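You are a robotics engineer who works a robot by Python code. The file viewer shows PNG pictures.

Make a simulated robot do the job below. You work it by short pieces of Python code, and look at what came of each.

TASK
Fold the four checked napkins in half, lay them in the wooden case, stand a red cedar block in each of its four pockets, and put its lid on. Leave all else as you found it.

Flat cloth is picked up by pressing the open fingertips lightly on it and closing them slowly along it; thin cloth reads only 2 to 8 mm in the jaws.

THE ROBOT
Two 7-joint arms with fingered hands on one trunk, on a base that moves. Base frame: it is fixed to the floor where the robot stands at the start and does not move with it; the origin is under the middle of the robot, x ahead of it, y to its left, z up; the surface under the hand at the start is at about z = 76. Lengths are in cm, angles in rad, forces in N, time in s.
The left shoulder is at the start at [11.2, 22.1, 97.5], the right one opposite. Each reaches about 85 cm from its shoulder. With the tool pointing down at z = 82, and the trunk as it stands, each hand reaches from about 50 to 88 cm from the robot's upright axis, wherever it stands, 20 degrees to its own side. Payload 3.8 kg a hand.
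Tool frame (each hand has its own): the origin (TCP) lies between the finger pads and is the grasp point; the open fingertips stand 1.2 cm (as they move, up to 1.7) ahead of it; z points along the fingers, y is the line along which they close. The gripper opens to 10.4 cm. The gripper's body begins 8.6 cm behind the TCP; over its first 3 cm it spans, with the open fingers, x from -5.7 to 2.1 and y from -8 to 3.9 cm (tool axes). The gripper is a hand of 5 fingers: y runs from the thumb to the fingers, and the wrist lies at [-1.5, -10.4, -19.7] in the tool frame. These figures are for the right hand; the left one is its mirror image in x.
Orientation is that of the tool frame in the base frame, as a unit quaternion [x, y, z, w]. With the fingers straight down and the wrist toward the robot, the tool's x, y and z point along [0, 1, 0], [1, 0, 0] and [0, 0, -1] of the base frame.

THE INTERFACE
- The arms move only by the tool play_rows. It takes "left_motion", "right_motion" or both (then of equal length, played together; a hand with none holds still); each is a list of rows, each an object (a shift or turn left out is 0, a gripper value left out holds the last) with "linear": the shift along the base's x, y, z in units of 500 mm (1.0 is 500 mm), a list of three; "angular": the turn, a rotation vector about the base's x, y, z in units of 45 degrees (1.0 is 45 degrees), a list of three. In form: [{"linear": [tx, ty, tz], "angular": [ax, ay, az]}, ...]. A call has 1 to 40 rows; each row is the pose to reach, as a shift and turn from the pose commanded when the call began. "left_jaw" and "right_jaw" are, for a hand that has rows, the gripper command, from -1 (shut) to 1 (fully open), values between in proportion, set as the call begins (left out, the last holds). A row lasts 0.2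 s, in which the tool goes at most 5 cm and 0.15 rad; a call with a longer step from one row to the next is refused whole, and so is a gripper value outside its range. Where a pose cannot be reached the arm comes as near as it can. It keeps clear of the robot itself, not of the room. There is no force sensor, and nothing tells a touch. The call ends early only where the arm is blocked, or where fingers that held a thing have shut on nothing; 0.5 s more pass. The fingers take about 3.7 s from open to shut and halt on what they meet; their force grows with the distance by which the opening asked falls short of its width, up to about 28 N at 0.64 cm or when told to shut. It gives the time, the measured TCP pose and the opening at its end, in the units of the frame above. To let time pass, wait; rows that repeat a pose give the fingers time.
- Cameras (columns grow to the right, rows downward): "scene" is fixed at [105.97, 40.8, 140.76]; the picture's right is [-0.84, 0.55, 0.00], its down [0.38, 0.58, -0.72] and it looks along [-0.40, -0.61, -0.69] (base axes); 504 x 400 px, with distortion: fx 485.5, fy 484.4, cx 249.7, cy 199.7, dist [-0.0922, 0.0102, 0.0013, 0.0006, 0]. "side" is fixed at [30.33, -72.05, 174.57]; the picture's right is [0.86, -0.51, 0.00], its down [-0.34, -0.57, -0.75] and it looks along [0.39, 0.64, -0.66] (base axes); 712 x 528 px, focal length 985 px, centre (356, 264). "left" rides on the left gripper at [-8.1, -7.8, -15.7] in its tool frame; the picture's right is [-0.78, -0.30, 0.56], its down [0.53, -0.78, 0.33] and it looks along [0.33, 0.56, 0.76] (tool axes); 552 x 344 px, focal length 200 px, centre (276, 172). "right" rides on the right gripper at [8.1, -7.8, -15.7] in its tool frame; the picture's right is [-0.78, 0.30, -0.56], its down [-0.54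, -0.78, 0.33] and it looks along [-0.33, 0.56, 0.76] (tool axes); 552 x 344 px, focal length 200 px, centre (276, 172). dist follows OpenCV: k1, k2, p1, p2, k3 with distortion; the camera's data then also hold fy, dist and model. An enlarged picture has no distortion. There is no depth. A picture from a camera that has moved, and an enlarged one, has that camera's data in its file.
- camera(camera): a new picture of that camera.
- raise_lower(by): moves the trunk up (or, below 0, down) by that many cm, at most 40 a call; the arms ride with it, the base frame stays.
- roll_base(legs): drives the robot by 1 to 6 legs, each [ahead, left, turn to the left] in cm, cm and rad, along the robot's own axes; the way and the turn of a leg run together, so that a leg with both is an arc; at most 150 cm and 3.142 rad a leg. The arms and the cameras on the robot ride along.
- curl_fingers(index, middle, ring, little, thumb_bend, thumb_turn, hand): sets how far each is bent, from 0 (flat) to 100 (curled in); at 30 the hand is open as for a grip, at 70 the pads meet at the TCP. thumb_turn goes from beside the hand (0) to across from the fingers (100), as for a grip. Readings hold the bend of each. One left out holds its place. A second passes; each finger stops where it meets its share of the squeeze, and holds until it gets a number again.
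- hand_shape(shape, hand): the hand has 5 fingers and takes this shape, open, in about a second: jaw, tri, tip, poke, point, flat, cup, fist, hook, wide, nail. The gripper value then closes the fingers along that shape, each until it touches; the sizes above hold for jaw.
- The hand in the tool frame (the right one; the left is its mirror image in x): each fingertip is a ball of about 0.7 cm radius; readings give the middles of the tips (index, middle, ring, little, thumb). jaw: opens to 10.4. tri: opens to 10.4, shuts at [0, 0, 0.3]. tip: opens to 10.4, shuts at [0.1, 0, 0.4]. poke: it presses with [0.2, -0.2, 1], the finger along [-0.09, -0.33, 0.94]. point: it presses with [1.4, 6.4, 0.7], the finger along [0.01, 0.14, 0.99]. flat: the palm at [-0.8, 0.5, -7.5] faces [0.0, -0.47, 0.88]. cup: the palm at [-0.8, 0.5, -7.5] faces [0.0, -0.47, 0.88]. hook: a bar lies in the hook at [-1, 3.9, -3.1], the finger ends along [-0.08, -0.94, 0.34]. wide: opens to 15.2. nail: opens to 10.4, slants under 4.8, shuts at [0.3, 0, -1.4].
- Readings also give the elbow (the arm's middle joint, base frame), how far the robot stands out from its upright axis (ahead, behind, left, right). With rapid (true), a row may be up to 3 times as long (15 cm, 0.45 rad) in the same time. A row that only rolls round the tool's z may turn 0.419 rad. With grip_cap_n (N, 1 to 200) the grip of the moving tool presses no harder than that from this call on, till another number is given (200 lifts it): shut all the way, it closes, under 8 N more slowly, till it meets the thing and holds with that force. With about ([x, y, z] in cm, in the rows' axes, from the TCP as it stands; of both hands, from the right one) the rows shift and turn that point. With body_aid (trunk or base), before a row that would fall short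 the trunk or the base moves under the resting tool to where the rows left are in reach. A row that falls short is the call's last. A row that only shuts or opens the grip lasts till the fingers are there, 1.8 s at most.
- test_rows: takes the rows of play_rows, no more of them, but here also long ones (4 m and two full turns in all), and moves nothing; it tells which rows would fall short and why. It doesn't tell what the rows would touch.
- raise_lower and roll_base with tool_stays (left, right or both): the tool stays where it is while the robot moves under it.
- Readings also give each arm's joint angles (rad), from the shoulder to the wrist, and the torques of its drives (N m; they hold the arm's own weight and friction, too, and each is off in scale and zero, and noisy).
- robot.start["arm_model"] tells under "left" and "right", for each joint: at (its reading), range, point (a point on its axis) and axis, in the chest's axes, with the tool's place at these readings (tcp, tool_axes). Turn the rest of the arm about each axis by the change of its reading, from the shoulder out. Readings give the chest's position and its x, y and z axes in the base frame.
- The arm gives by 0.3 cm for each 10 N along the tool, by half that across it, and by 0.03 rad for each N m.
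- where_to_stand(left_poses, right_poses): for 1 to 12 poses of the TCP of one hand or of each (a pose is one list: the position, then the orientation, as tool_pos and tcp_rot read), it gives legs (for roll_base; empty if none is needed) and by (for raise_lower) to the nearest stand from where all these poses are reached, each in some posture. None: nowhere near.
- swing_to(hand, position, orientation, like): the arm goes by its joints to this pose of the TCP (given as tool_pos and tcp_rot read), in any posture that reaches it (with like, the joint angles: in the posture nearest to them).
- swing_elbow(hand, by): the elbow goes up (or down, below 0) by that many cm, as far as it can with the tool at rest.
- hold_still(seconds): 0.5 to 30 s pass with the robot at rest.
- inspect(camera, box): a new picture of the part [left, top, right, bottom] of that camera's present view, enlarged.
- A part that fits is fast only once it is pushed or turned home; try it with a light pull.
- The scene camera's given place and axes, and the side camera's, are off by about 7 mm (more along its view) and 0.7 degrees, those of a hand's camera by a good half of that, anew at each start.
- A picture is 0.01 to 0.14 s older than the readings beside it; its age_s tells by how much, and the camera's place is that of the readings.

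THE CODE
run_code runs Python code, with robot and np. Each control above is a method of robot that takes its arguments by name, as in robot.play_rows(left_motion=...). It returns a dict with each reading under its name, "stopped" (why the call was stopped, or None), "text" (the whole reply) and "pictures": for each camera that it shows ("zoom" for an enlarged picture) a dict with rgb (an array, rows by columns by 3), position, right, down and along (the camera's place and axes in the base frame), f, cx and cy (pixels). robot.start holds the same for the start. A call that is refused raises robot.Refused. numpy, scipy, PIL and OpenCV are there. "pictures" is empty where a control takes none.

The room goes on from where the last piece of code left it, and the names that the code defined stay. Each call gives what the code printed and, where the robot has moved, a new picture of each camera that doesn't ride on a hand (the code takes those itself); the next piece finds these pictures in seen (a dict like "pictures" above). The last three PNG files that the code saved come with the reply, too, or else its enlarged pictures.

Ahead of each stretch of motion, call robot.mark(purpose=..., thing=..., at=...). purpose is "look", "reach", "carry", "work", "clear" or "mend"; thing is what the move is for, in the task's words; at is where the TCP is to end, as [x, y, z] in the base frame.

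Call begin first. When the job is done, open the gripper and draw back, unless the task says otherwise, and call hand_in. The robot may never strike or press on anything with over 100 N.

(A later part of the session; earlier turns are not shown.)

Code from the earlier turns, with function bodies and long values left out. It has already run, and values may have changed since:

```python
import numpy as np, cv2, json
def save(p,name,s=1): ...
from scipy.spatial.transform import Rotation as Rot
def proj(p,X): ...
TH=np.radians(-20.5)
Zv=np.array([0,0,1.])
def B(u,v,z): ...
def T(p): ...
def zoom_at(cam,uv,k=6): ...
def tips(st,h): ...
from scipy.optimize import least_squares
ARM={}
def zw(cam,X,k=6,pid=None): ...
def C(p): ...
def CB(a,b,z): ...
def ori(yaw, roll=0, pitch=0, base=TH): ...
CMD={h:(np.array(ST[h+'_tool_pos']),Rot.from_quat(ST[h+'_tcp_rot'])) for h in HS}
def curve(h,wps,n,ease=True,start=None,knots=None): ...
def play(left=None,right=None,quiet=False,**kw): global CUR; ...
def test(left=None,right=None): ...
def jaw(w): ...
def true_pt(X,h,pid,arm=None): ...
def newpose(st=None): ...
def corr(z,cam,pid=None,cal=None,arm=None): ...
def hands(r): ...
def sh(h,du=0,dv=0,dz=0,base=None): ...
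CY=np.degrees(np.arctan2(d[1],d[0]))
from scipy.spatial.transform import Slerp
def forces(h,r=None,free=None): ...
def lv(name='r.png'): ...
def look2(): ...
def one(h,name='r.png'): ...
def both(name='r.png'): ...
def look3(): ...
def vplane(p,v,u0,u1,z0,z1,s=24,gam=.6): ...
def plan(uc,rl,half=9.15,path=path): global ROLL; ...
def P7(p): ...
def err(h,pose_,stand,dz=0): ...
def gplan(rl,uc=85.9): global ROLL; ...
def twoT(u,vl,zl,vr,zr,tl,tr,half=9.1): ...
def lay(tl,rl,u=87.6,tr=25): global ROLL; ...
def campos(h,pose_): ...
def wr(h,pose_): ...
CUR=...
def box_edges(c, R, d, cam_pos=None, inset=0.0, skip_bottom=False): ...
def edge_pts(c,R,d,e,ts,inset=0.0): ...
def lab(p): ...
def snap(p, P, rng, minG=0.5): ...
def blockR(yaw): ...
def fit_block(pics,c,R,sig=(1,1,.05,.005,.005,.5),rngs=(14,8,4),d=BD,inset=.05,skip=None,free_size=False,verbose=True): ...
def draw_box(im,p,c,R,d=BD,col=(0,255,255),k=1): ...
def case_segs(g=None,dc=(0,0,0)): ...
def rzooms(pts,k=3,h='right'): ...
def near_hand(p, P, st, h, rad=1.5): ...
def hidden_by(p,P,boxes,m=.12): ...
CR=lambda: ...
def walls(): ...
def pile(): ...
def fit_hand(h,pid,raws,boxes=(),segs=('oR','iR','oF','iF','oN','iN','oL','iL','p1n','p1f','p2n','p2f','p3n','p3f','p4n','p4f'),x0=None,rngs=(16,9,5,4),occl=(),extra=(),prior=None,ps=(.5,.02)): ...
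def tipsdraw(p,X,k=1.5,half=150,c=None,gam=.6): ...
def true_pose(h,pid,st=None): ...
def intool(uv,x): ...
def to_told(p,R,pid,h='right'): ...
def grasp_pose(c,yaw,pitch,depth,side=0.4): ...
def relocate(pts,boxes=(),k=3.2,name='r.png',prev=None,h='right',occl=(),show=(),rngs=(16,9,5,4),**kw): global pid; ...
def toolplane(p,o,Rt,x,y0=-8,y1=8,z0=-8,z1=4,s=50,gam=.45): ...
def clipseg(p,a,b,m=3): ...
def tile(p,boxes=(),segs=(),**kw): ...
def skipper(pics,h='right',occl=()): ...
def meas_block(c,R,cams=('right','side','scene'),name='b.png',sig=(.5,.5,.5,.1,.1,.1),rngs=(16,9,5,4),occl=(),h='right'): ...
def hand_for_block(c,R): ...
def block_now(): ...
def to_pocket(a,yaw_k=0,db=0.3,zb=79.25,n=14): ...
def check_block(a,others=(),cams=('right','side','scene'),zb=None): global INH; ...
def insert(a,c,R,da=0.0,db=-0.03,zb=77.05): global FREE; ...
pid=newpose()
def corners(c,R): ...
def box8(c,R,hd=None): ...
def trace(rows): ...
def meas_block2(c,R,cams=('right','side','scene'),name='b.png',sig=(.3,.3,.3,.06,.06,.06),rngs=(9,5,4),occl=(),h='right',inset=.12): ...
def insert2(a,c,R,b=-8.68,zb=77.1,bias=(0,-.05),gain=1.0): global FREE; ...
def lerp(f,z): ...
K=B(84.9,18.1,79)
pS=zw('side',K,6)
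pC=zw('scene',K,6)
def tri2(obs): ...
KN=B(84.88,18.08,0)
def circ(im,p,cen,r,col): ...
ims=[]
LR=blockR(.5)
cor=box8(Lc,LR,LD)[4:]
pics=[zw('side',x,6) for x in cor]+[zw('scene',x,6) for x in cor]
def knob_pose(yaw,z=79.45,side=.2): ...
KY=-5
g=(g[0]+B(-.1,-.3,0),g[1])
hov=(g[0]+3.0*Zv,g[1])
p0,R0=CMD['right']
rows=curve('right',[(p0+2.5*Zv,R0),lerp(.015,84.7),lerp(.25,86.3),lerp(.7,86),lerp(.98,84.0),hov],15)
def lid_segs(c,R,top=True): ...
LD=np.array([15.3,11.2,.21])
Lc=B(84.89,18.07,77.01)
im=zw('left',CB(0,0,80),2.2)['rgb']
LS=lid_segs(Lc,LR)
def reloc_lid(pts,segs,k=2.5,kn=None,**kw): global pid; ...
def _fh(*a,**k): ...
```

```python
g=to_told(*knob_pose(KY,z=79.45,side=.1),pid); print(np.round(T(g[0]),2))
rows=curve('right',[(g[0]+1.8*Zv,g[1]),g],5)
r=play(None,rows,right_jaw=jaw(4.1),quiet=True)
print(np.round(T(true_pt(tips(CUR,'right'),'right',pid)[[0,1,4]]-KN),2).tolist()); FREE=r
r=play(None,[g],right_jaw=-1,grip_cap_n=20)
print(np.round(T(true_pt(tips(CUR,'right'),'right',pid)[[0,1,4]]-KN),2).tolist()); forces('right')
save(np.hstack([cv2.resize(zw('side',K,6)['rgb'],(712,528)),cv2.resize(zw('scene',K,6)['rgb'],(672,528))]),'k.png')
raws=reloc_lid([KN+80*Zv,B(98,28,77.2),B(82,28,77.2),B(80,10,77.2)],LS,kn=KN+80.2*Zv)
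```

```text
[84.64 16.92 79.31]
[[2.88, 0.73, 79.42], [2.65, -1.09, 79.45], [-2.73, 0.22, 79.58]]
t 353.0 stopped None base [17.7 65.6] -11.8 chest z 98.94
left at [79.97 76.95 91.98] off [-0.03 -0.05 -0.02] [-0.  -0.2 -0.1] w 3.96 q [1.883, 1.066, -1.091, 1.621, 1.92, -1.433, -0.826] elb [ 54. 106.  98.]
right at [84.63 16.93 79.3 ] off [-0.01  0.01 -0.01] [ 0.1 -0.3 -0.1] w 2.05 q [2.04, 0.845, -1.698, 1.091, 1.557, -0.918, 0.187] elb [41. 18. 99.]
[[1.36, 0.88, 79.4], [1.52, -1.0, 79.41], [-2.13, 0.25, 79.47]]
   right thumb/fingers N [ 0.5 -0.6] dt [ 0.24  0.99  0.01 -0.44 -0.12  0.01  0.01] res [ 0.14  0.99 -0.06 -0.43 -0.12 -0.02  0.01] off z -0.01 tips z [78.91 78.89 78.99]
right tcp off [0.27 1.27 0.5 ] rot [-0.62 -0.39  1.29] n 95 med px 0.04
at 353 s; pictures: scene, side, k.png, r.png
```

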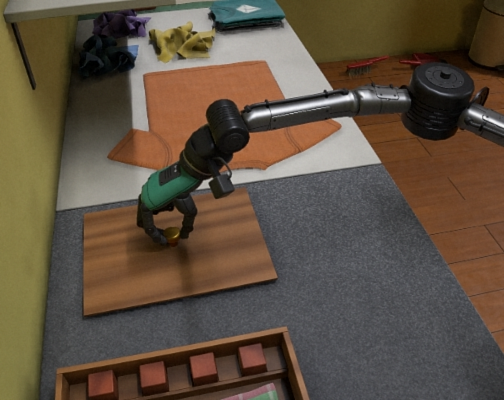

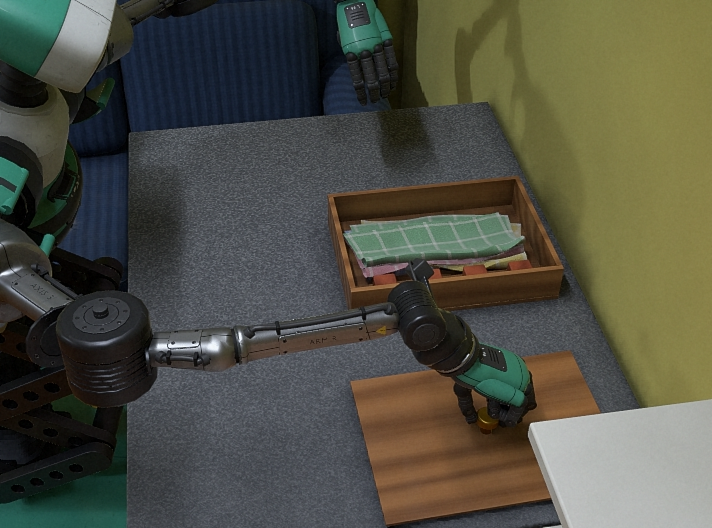

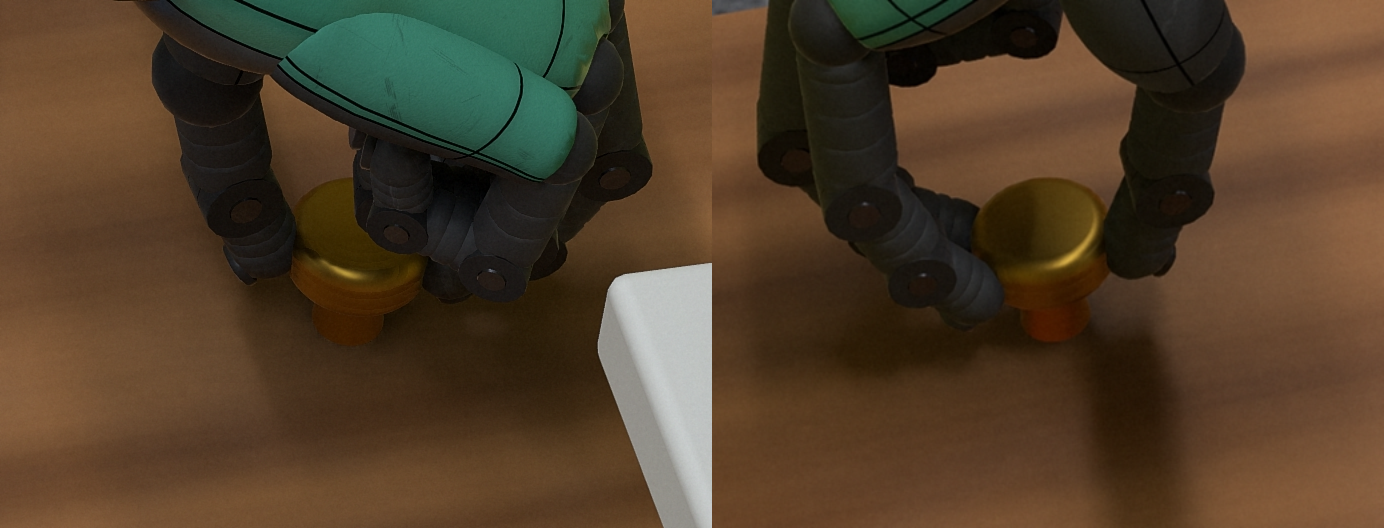

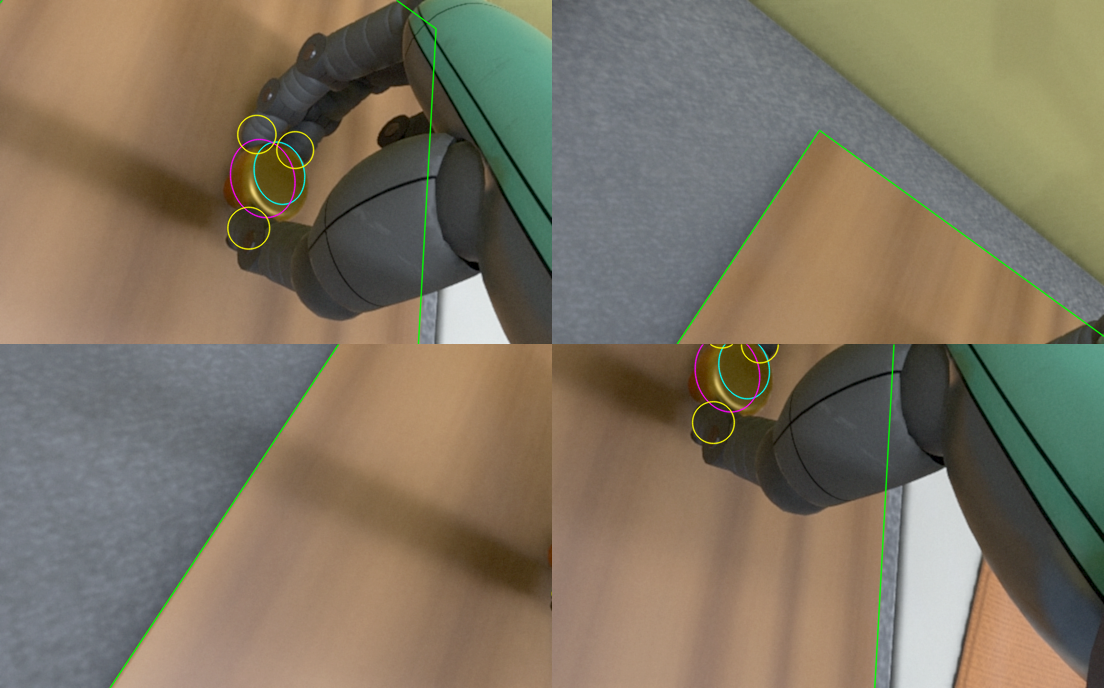

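```python
o,Rt=true_pose('right',pid); LIN=((Lc-o)@Rt,Rt.T@LR); print(np.round(LIN[0],2))
def lid_now(st=None):
    o,Rt=true_pose('right',pid,st or CUR); return o+Rt@LIN[0],Rt@LIN[1]
def hand_for_lid(c,R):
    Rh=R@LIN[1].T; return to_told(c-Rh@LIN[0],Rot.from_matrix(Rh),pid)
ZL=82.14+.21
endp=hand_for_lid(CB(0,0,ZL),blockR(CY)); print(np.round(T(endp[0]),2))
p0,R0=CMD['right']
rows=curve('right',[sh('right',0,0,2.5),sh('right',.1,1.2,6.3),sh('right',.35,5,8.3)],9)
print(test(None,rows+[(endp[0]+3*Zv,endp[1]),endp])[:100])
robot.mark(purpose='carry',thing='lid',at=list(map(float,endp[0])))
r=play(None,rows); forces('right')
def lid_view(c,R,cams=('side','scene'),name='l.png',extra=()):
    cor=box8(c,R,LD)[4:]; rowsI=[]; pics=[]
    for cm in cams:
        ps=[zw(cm,x,6) for x in cor]; pics+=ps
        rowsI.append(np.hstack([tile(p,[],lid_segs(c,R)+list(extra),X=x,half=130,k=1.4,gam=.7) for p,x in zip(ps,cor)]))
    save(np.vstack(rowsI),name); return pics
c,R=lid_now(); pics=lid_view(c,R)
```

```text
[-0.15 -0.02  2.79]
[86.92 50.7  84.64]
every row is in reach
right fingertips at the last pose, as now bent (base frame): [[100.7, 17.2, 84
t 355.9 stopped None base [17.7 65.6] -11.8 chest z 98.95
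left at [80.   76.92 91.94] off [-0.   -0.08 -0.06] [-0.  -0.  -0.1] w 3.96 q [1.881, 1.066, -1.091, 1.621, 1.92, -1.433, -0.826] elb [ 54. 106.  98.]
right at [85.03 21.89 87.6 ] off [ 0.04 -0.03 -0.01] [ 0.1 -0.  -0. ] w 1.77 q [2.211, 0.785, -1.723, 1.15, 1.562, -1.068, 0.302] elb [ 42.  19. 103.]
   right thumb/fingers N [-9.4  3.9] dt [ 3.46 -0.08  2.07 -0.36 -0.12  0.28  0.03] res [ 0.16  0.03  0.02 -0.04 -0.14 -0.06 -0.03] off z -0.01 tips z [87.21 87.16 87.31]
at 356 s; pictures: scene, side, l.png
```

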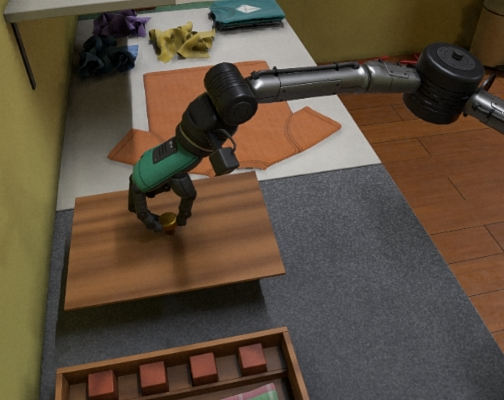

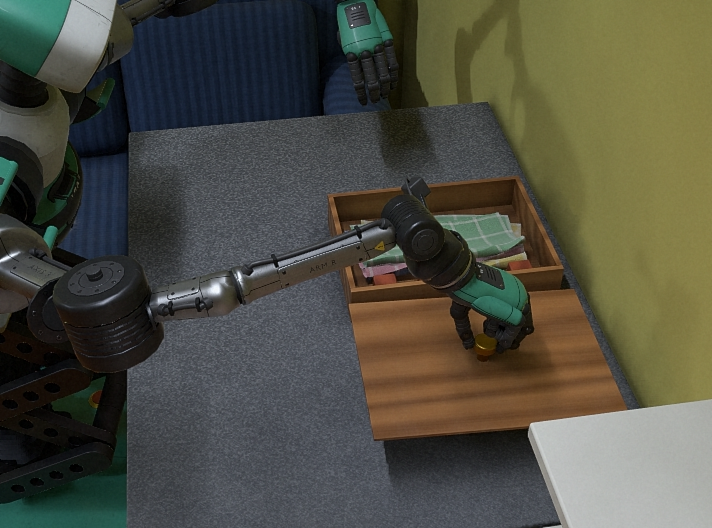

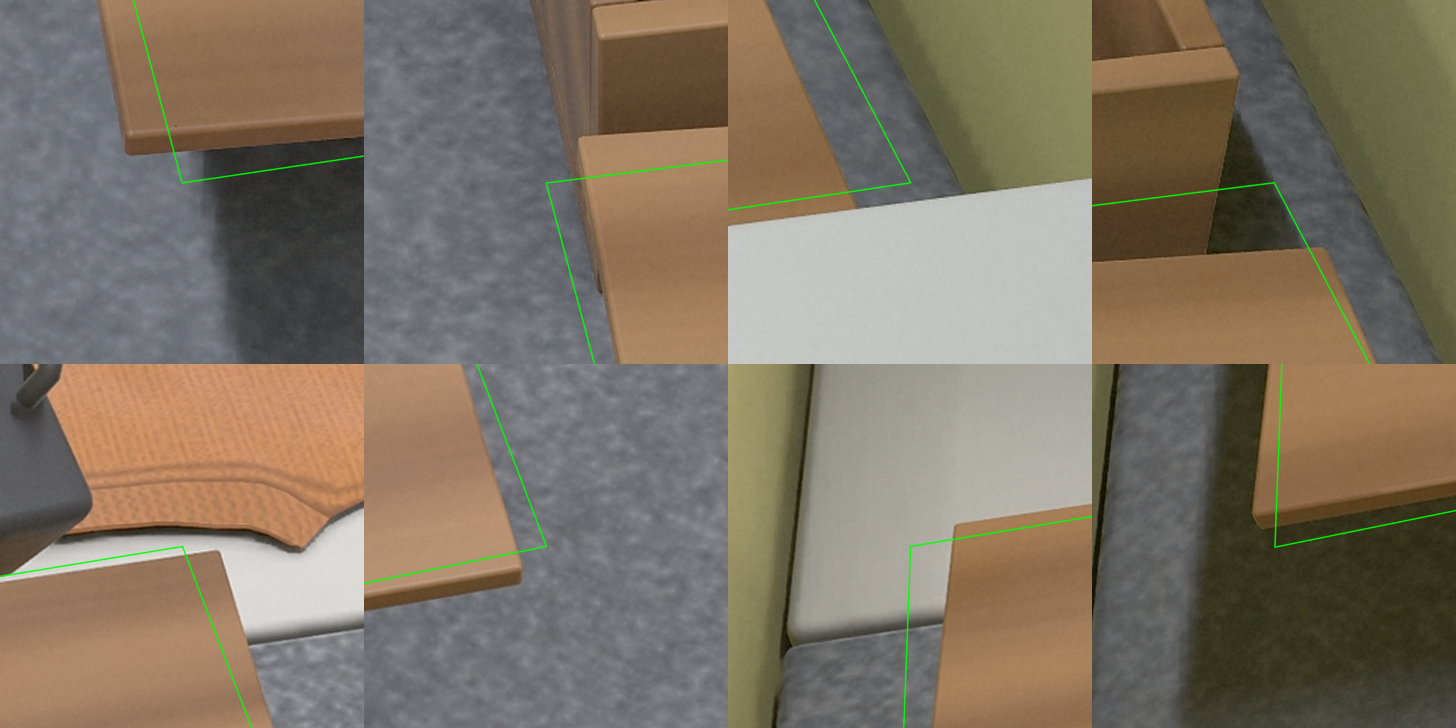

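```python
def fit_lid(pics,c,R,rngs=(50,20,8,4),sig=(2,2,2,.2,.2,.2),occl=()):
    c0,R0=np.array(c),np.array(R); x=np.zeros(6); st=dict(CUR); st['_pid']=pid
    mod=lambda x:(c0+B(*x[:3]),Rot.from_rotvec(B(*x[3:])).as_matrix()@R0)
    for rg in rngs:
        c_,R_=mod(x); M=[]
        for p in pics:
            for e in box_edges(c_,R_,LD,np.asarray(p['position'])):
                if e[0]==2 or not e[3]: continue
                ts=np.linspace(-.96,.96,49); P=edge_pts(c_,R_,LD,e,ts,.02); q,n,ok=snap(p,P,rg,1.0)
                ok&=~near_hand(p,P,st,'right')
                if ok.sum()>2: M.append((p,e,ts[ok],q[ok],n))
        def res(x):
            c_,R_=mod(x); return np.r_[np.concatenate([((proj(p,edge_pts(c_,R_,LD,e,t_,.02))-q)@n)/1.5 for p,e,t_,q,n in M]),x/np.array(sig)]
        s=least_squares(res,x,loss='cauchy',x_scale=[1,1,1,.1,.1,.1]); x=s.x
    c_,R_=mod(x); e=np.degrees(Rot.from_matrix(Rot.from_euler('z',-TH).as_matrix()@R_).as_euler('xyz'))
    print('lid',np.round(T(c_),2),'rpy',np.round(e,2),'n',len(s.fun)-6,'med',round(np.median(np.abs(s.fun[:-6]))*1.5,2)); return c_,R_
cor=box8(c,R,LD)[4:]
def tile_uv(p,X,xy): return proj(p,X)+(np.array(xy)-182)/1.4
obs=[(0,0,(125,133)),(1,1,(579-364,138)),(3,3,(1324-1092,248)),(4,0,(218,551-364)),(5,1,(521-364,569-364)),(6,2,(955-728,524-364)),(7,3,(1253-1092,514-364))]
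def res(x):
    c_=c+B(*x[:3]); R_=Rot.from_rotvec(B(*x[3:])).as_matrix()@R; q=box8(c_,R_,LD)[4:]
    return np.concatenate([proj(pics[i],q[j])-tile_uv(pics[i],cor[j],xy) for i,j,xy in obs])
s=least_squares(res,np.zeros(6)); print(np.round(s.x[:3],2),np.round(np.degrees(s.x[3:]),2),np.round(s.fun,1))
cL=c+B(*s.x[:3]); RL=Rot.from_rotvec(B(*s.x[3:])).as_matrix()@R
cL,RL=fit_lid(pics,cL,RL,rngs=(8,4))
Xt=true_pt(tips(CUR,'right'),'right',pid); print('tips in lid',np.round((Xt-cL)@RL,2)[[0,1,4]].tolist()); hands(CUR)
Kk=cL+2.2*Zv
save(np.hstack([cv2.resize(zw('side',Kk,6)['rgb'],(712,528)),cv2.resize(zw('scene',Kk,6)['rgb'],(672,528))]),'k.png')
save(cv2.resize(zw('right',Kk,5,pid)['rgb'],None,fx=1.5,fy=1.5),'r.png')
```

```text
[-0.06 -0.23 -0.11] [-0.06  1.58 -3.23] [ 0.4  1.9 -1.2 -1.5  1.1  0.5  1.2 -1.7  1.4  1.  -0.8 -0.6 -1.4  1.3]
lid [85.05 22.91 85.19] rpy [-0.02  1.83 -2.57] n 196 med 0.37
tips in lid [[1.28, 1.04, 2.51], [1.42, -0.71, 2.49], [-2.13, 0.52, 2.48]]
left [[-0.62, 2.63, 0.42], [1.11, 2.67, 0.41], [2.81, 2.72, 0.04], [4.28, 2.94, -1.18], [0.03, -2.82, 0.32]] [55.0, 55.0, 55.0, 55.0, 54.0, 100.0] [13.24, 1.21, 6.92, 1.18, 0.64, 0.83, -0.1]
right [[0.74, 1.27, 0.39], [-1.0, 1.48, 0.41], [-2.45, -0.46, -6.49], [-3.7, -0.53, -6.97], [0.07, -2.12, 0.31]] [66.0, 64.0, 100.0, 100.0, 59.0, 100.0] [19.94, -1.21, 9.7, -1.19, -0.24, 1.09, -0.05]
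at 356 s; pictures: k.png, r.png
```

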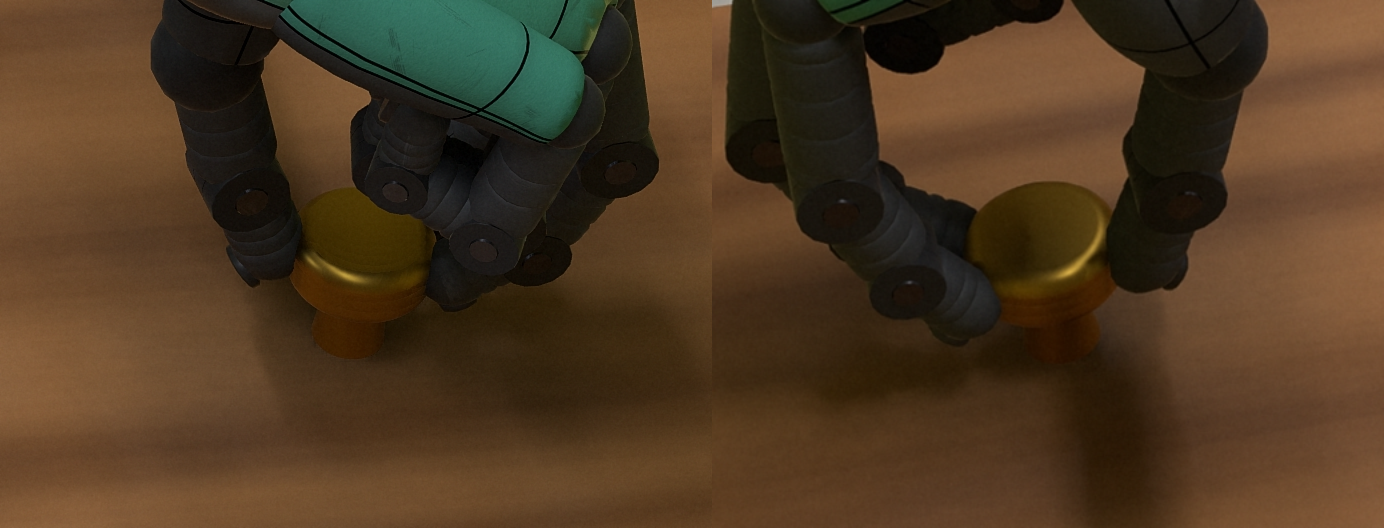

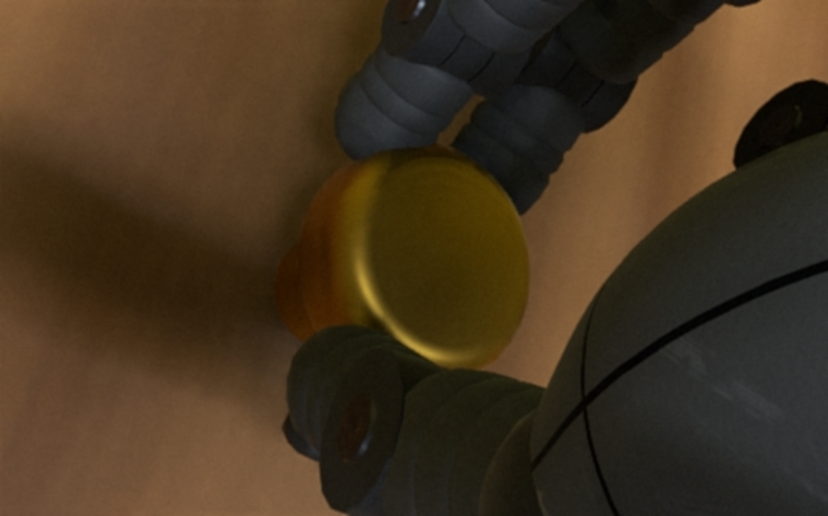

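```python
o,Rt=true_pose('right',pid,CUR); LIN=((cL-o)@Rt,Rt.T@RL)
def hand_for_lid(c,R):
    Rh=R@LIN[1].T; P=c-Rh@LIN[0]; p,Rr=to_told(P,Rot.from_matrix(Rh),pid)
    for _ in range(3): p=p+P-true_pt(p,'right',pid)
    return p,Rr
Rc=blockR(CY); hv=hand_for_lid(CB(0,0,84.0),Rc); p0,R0=CMD['right']; S_=Slerp([0,1],Rot.concatenate([R0,hv[1]])); hov=hv
print(np.round(T(hv[0]),2))
# the offset seen at the pockets was about (0.12,1.0,0.28): aim with that
Rh=Rc@LIN[1].T; hv=(CB(0,0,84.0)-Rh@LIN[0]-B(.12,.95,.2),hv[1]); hov=hv; print(np.round(T(hv[0]),2))
rows=curve('right',[lerp(.3,88.1),lerp(.8,88.0),lerp(.97,87.3),hv],17)
print(test(None,rows)[:60])
r=play(None,rows); forces('right'); hands(r)
c,R=lid_now(); print('by hand',np.round(C(c),2))
CS=[s for k_,s in case_segs().items() if k_[0]=='o']
cor=box8(c,R,LD)[4:]
pics=[zw('side',x,6) for x in cor]+[zw('scene',cor[0],6),zw('scene',cor[2],6)]
cL,RL=fit_lid(pics,c,R,rngs=(30,14,8,4))
def lid_show(pics,c,R,name='l.png',segs=True):
    cor=box8(c,R,LD)[4:]; X=list(cor)+[cor[0],cor[2]]
    t=[tile(p,[],(lid_segs(c,R)+CS) if segs else [],X=x,half=150,k=1.6,gam=.7) for p,x in zip(pics,X)]
    save(np.vstack([np.hstack([t[1],t[3],t[5]]),np.hstack([t[0],t[2],t[4]])]),name)
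lid_show(pics,cL,RL); print('lid in case',np.round(C(cL),2))
```

```text
[87.7  50.78 86.71]
[87.04 51.24 86.66]
every row is in reach
right fingertips at the last pose, as 
t 359.8 stopped None base [17.7 65.6] -11.8 chest z 98.95
left at [80.02 76.96 91.93] off [ 0.02 -0.04 -0.07] [-0.  -0.  -0.1] w 3.96 q [1.883, 1.066, -1.089, 1.621, 1.92, -1.435, -0.824] elb [ 54. 106.  98.]
right at [87.06 51.24 86.75] off [0.02 0.   0.09] [ 0.2 -0.1 -0.1] w 1.77 q [2.246, 0.314, -1.763, 1.293, 1.353, -1.115, 0.96] elb [ 50.  30. 106.]
   right thumb/fingers N [-3.6 -1.6] dt [ 3.08  2.45  1.7  -1.82 -0.68 -0.08  0.02] res [ 0.02  2.11 -0.27 -1.18 -0.36 -0.44 -0.03] off z 0.09 tips z [86.47 86.41 86.36]
left [[-0.62, 2.63, 0.42], [1.11, 2.67, 0.41], [2.81, 2.72, 0.04], [4.28, 2.94, -1.18], [0.03, -2.82, 0.32]] [55.0, 55.0, 55.0, 55.0, 54.0, 100.0] [13.61, 1.24, 6.93, 1.23, 0.67, 0.83, -0.11]
right [[0.94, 1.27, 0.33], [-0.97, 1.62, 0.36], [-2.45, -0.46, -6.49], [-3.7, -0.53, -6.97], [-0.13, -2.07, 0.33]] [67.0, 64.0, 100.0, 100.0, 59.0, 100.0] [19.56, 1.32, 9.33, -2.65, -0.8, 0.73, -0.06]
by hand [-0.65  0.45 84.03]
lid [86.71 51.92 84.2 ] rpy [-0.12 -0.39  3.53] n 158 med 0.44
lid in case [-0.47  0.08 84.2 ]
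at 360 s; pictures: scene, side, l.png
```

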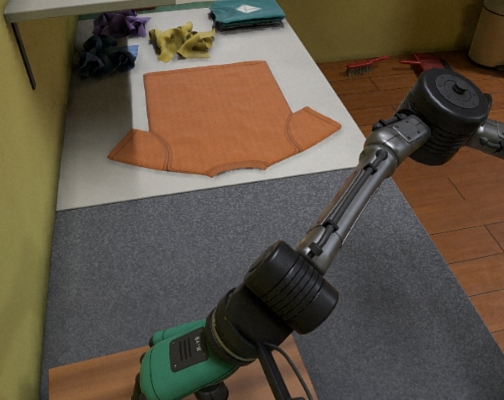

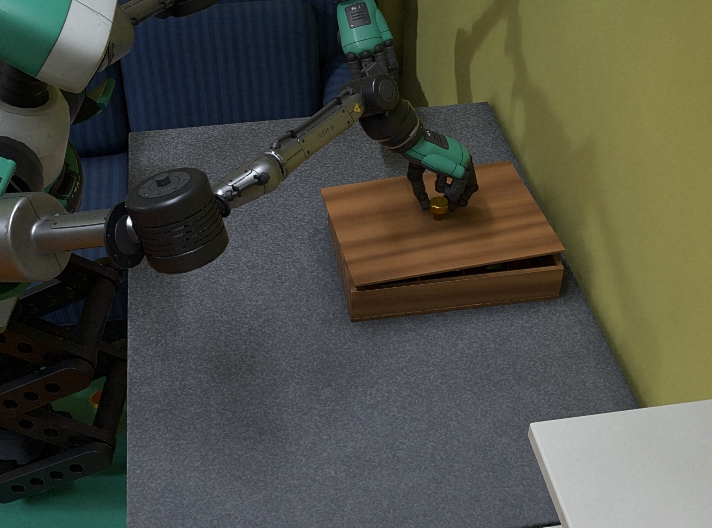

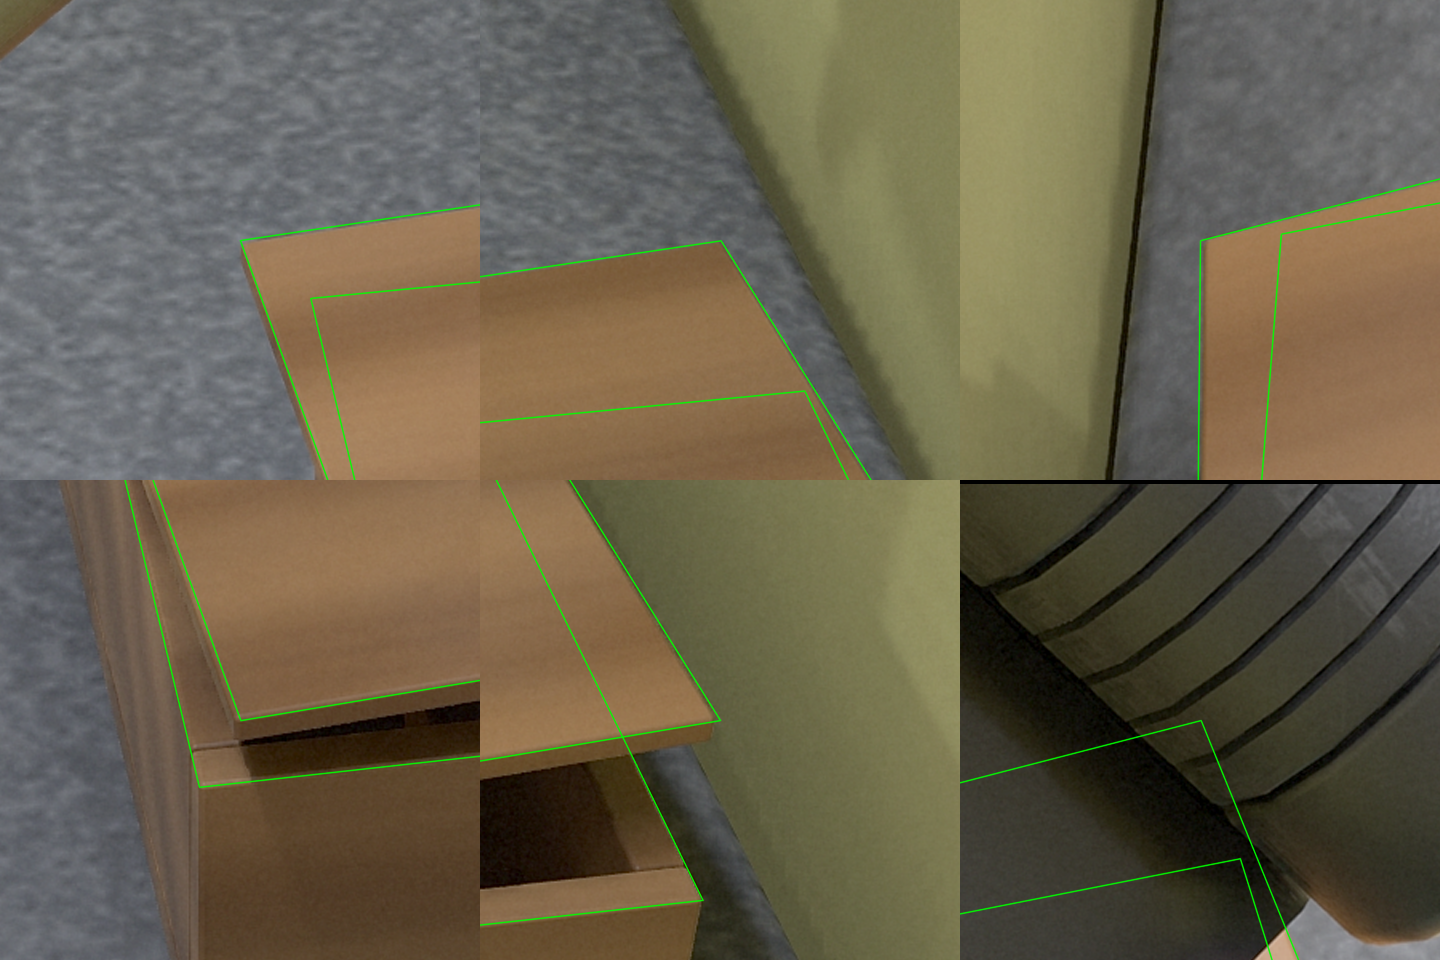

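```python
def lid_target(cL,RL,a,b,z,gain=(1,1,1),bias=0):
    o,Rt=true_pose('right',pid,CUR); p0=np.array(CUR['right_tool_pos']); R0=Rot.from_quat(CUR['right_tcp_rot'])
    dR=Rot.from_rotvec(B(*(T(Rot.from_matrix(Rc@RL.T).as_rotvec())*np.array(gain))))
    tcp=cL+RL@(-LIN[1].T@LIN[0])
    return (p0+(CB(a,b,z)+dR.apply(tcp-cL)-tcp)+bias,dR*R0)
def lid_meas(c,R,rngs=(30,14,8,4),show=True):
    global LIN
    cor=box8(c,R,LD)[4:]
    pics=[zw('side',x,6) for x in cor]+[zw('scene',cor[0],6),zw('scene',cor[2],6)]
    cL,RL=fit_lid(pics,c,R,rngs=rngs); print('lid in case',np.round(C(cL),2),'corner z',np.round(box8(cL,RL,LD)[4:,2],2))
    if show: lid_show(pics,cL,RL)
    o,Rt=true_pose('right',pid,CUR); LIN=((cL-o)@Rt,Rt.T@RL); return cL,RL,pics
cL,RL,pics=lid_meas(cL,RL,rngs=(14,8,4),show=False)
tg=lid_target(cL,RL,0,0,83.35,gain=(.7,.7,1))
rows=curve('right',[tg],7)
r=play(None,rows); forces('right'); print(r['right_fingertips'])
cL,RL,pics=lid_meas(*lid_now())
```

```text
lid [86.71 51.92 84.2 ] rpy [-0.12 -0.39  3.53] n 159 med 0.47
lid in case [-0.47  0.08 84.2 ] corner z [84.32 84.28 84.53 84.49]
t 361.5 stopped None base [17.7 65.6] -11.8 chest z 98.95
left at [80.   76.94 91.93] off [ 0.   -0.06 -0.07] [-0.  -0.  -0.1] w 3.96 q [1.883, 1.066, -1.089, 1.623, 1.92, -1.435, -0.824] elb [ 54. 106.  98.]
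right at [87.61 51.13 85.98] off [ 0.02 -0.04  0.07] [0.2 0.  0.1] w 1.77 q [2.234, 0.283, -1.773, 1.255, 1.33, -1.138, 1.026] elb [ 50.  31. 105.]
   right thumb/fingers N [ 0.1 -4.7] dt [ 2.72  1.72  1.51 -2.23 -0.72 -0.14  0.01] res [-0.09  1.43 -0.2  -1.64 -0.34 -0.5  -0.04] off z 0.07 tips z [85.65 85.62 85.61]
[[0.91, 1.17, 0.37], [-0.97, 1.57, 0.37], [-2.45, -0.46, -6.49], [-3.7, -0.53, -6.97], [-0.13, -2.07, 0.33]]
lid [87.24 51.77 83.42] rpy [-0.89  0.27 -3.63] n 161 med 0.26
lid in case [ 0.06 -0.07 83.42] corner z [83.87 83.53 83.73 83.38]
at 362 s; pictures: scene, side, l.png
```

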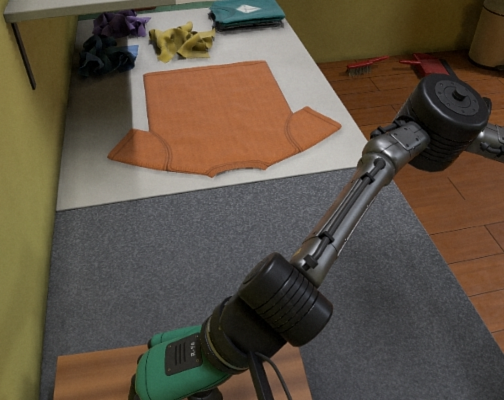

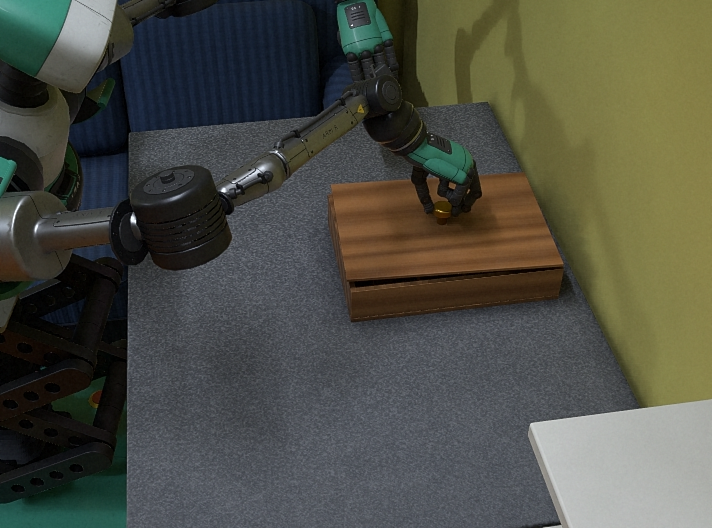

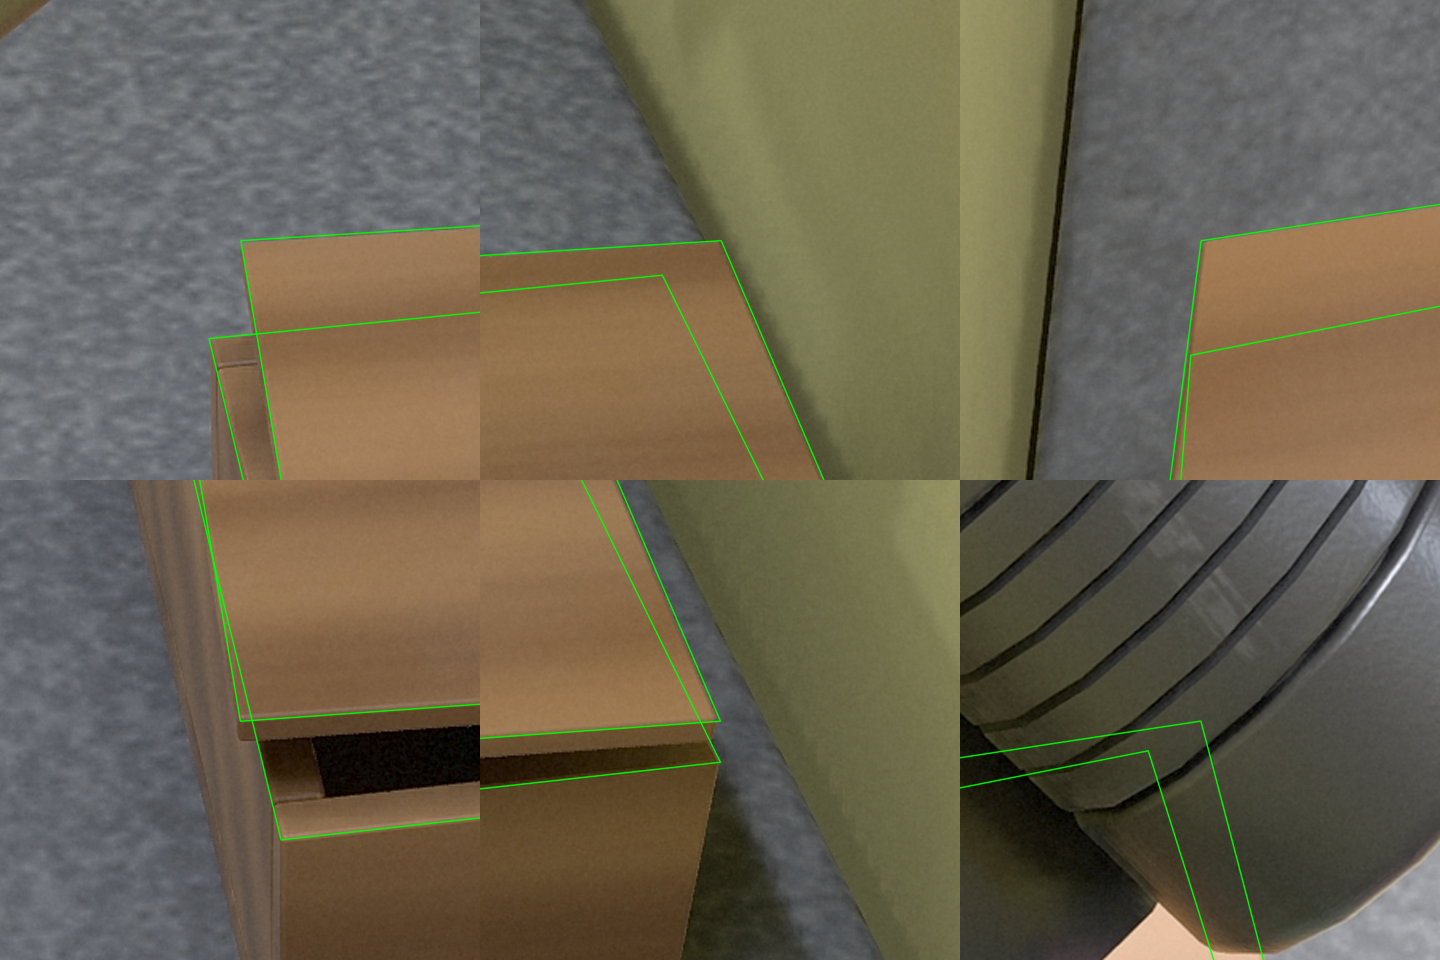

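```python
cL,RL,pics=lid_meas(cL,RL,rngs=(14,8,4),show=False); print('clock',robot.camera(camera='side')['text'][:80])
tg=lid_target(cL,RL,0,0,83.4,gain=(.8,.8,.72))
rows=curve('right',[tg],11)
r=play(None,rows); print(r['right_fingertips'])
cL,RL,pics=lid_meas(*lid_now())
```

```text
lid [87.24 51.77 83.42] rpy [-0.88  0.28 -3.62] n 161 med 0.26
lid in case [ 0.06 -0.07 83.42] corner z [83.88 83.53 83.73 83.38]
clock taken
t 363.8 stopped None base [17.7 65.6] -11.8 chest z 98.95
left at [80.   76.95 91.93] off [-0.   -0.05 -0.07] [-0.  -0.  -0.1] w 3.96 q [1.883, 1.066, -1.089, 1.621, 1.92, -1.435, -0.826] elb [ 54. 106.  98.]
right at [87.48 51.1  85.97] off [-0.03 -0.06  0.  ] [-0.2  0.2 -0. ] w 1.77 q [2.225, 0.302, -1.761, 1.267, 1.342, -1.119, 0.988] elb [ 50.  30. 105.]
[[0.91, 1.17, 0.37], [-0.97, 1.57, 0.37], [-2.45, -0.46, -6.49], [-3.7, -0.53, -6.97], [-0.13, -2.07, 0.33]]
lid [87.14 51.79 83.4 ] rpy [-0.25  0.49 -1.61] n 160 med 0.39
lid in case [-0.04 -0.05 83.4 ] corner z [83.8  83.7  83.53 83.43]
at 364 s; pictures: scene, side, l.png
```

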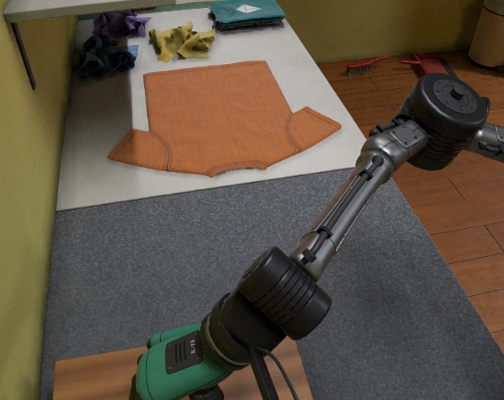

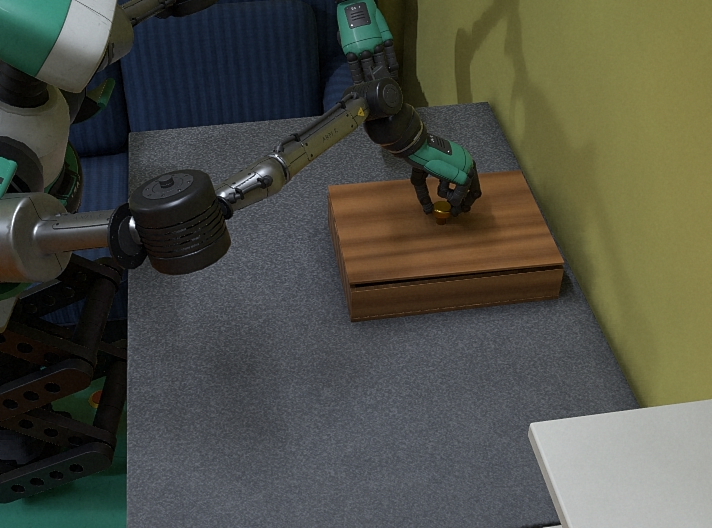

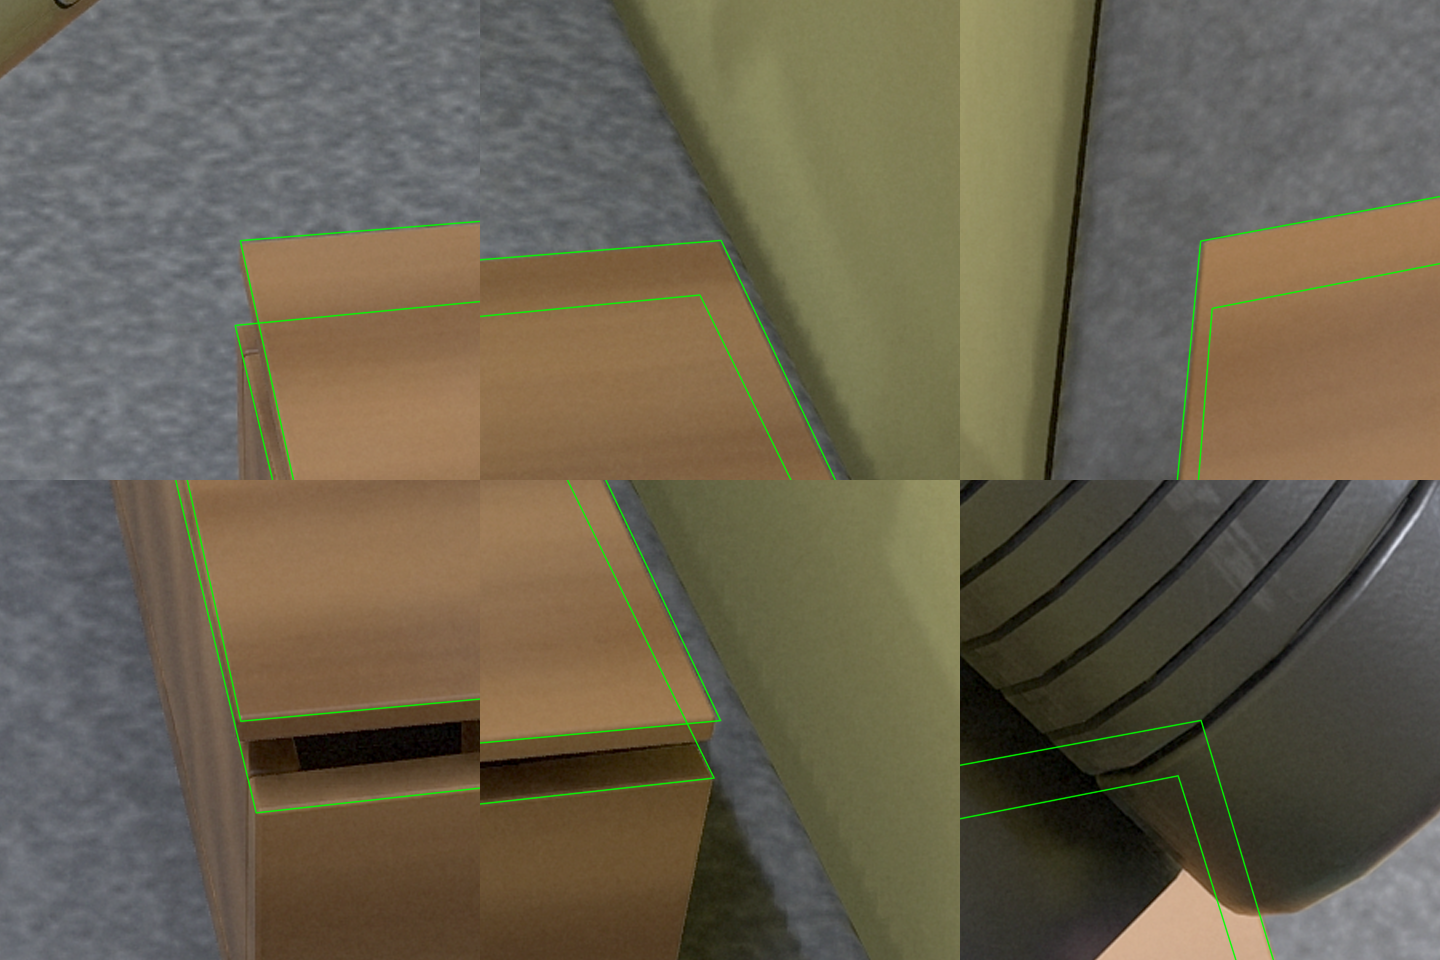

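```python
tg=lid_target(cL,RL,0,0,83.25,gain=(.8,.8,1),bias=B(.01,.04,0))
r=play(None,curve('right',[tg],6),quiet=True); FREE=r
cL,RL,pics=lid_meas(*lid_now(),rngs=(14,8,4))
ey=np.degrees(Rot.from_matrix(Rc@RL.T).as_rotvec()[2]); print('yaw error',round(ey,2))
if abs(ey)<.3 and np.abs(C(cL)[:2]).max()<.12:
    tg=lid_target(cL,RL,0,0,82.38,gain=(.5,.5,1),bias=B(.01,.04,0))
    r=play(None,curve('right',[tg],6)); forces('right')
    cL,RL,pics=lid_meas(*lid_now(),rngs=(20,10,6,4))
```

```text
lid [87.14 51.8  83.37] rpy [-0.64  0.01 -0.79] n 162 med 0.49
lid in case [-0.03 -0.03 83.37] corner z [83.71 83.46 83.7  83.45]
yaw error 0.02
t 366.8 stopped None base [17.7 65.6] -11.8 chest z 98.95
left at [80.   76.95 91.93] off [-0.   -0.05 -0.07] [-0.  -0.  -0.1] w 3.96 q [1.883, 1.066, -1.089, 1.621, 1.92, -1.435, -0.824] elb [ 54. 106.  98.]
right at [87.51 51.2  84.98] off [-0.01  0.02  0.02] [ 0.2 -0.1 -0.2] w 1.77 q [2.208, 0.312, -1.765, 1.285, 1.319, -1.094, 1.002] elb [ 50.  30. 105.]
   right thumb/fingers N [-0.  0.] dt [ 0.    0.44 -0.08  0.09  0.03  0.04  0.  ] res [ 0.01  0.44 -0.07  0.09  0.03  0.04  0.  ] off z 0.02 tips z [84.68 84.7  84.68]
lid [87.17 51.87 82.45] rpy [ 0.38  0.14 -0.72] n 162 med 0.28
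lid in case [-0.    0.03 82.45] corner z [82.63 82.78 82.55 82.7 ]
at 367 s; pictures: scene, side, l.png
```

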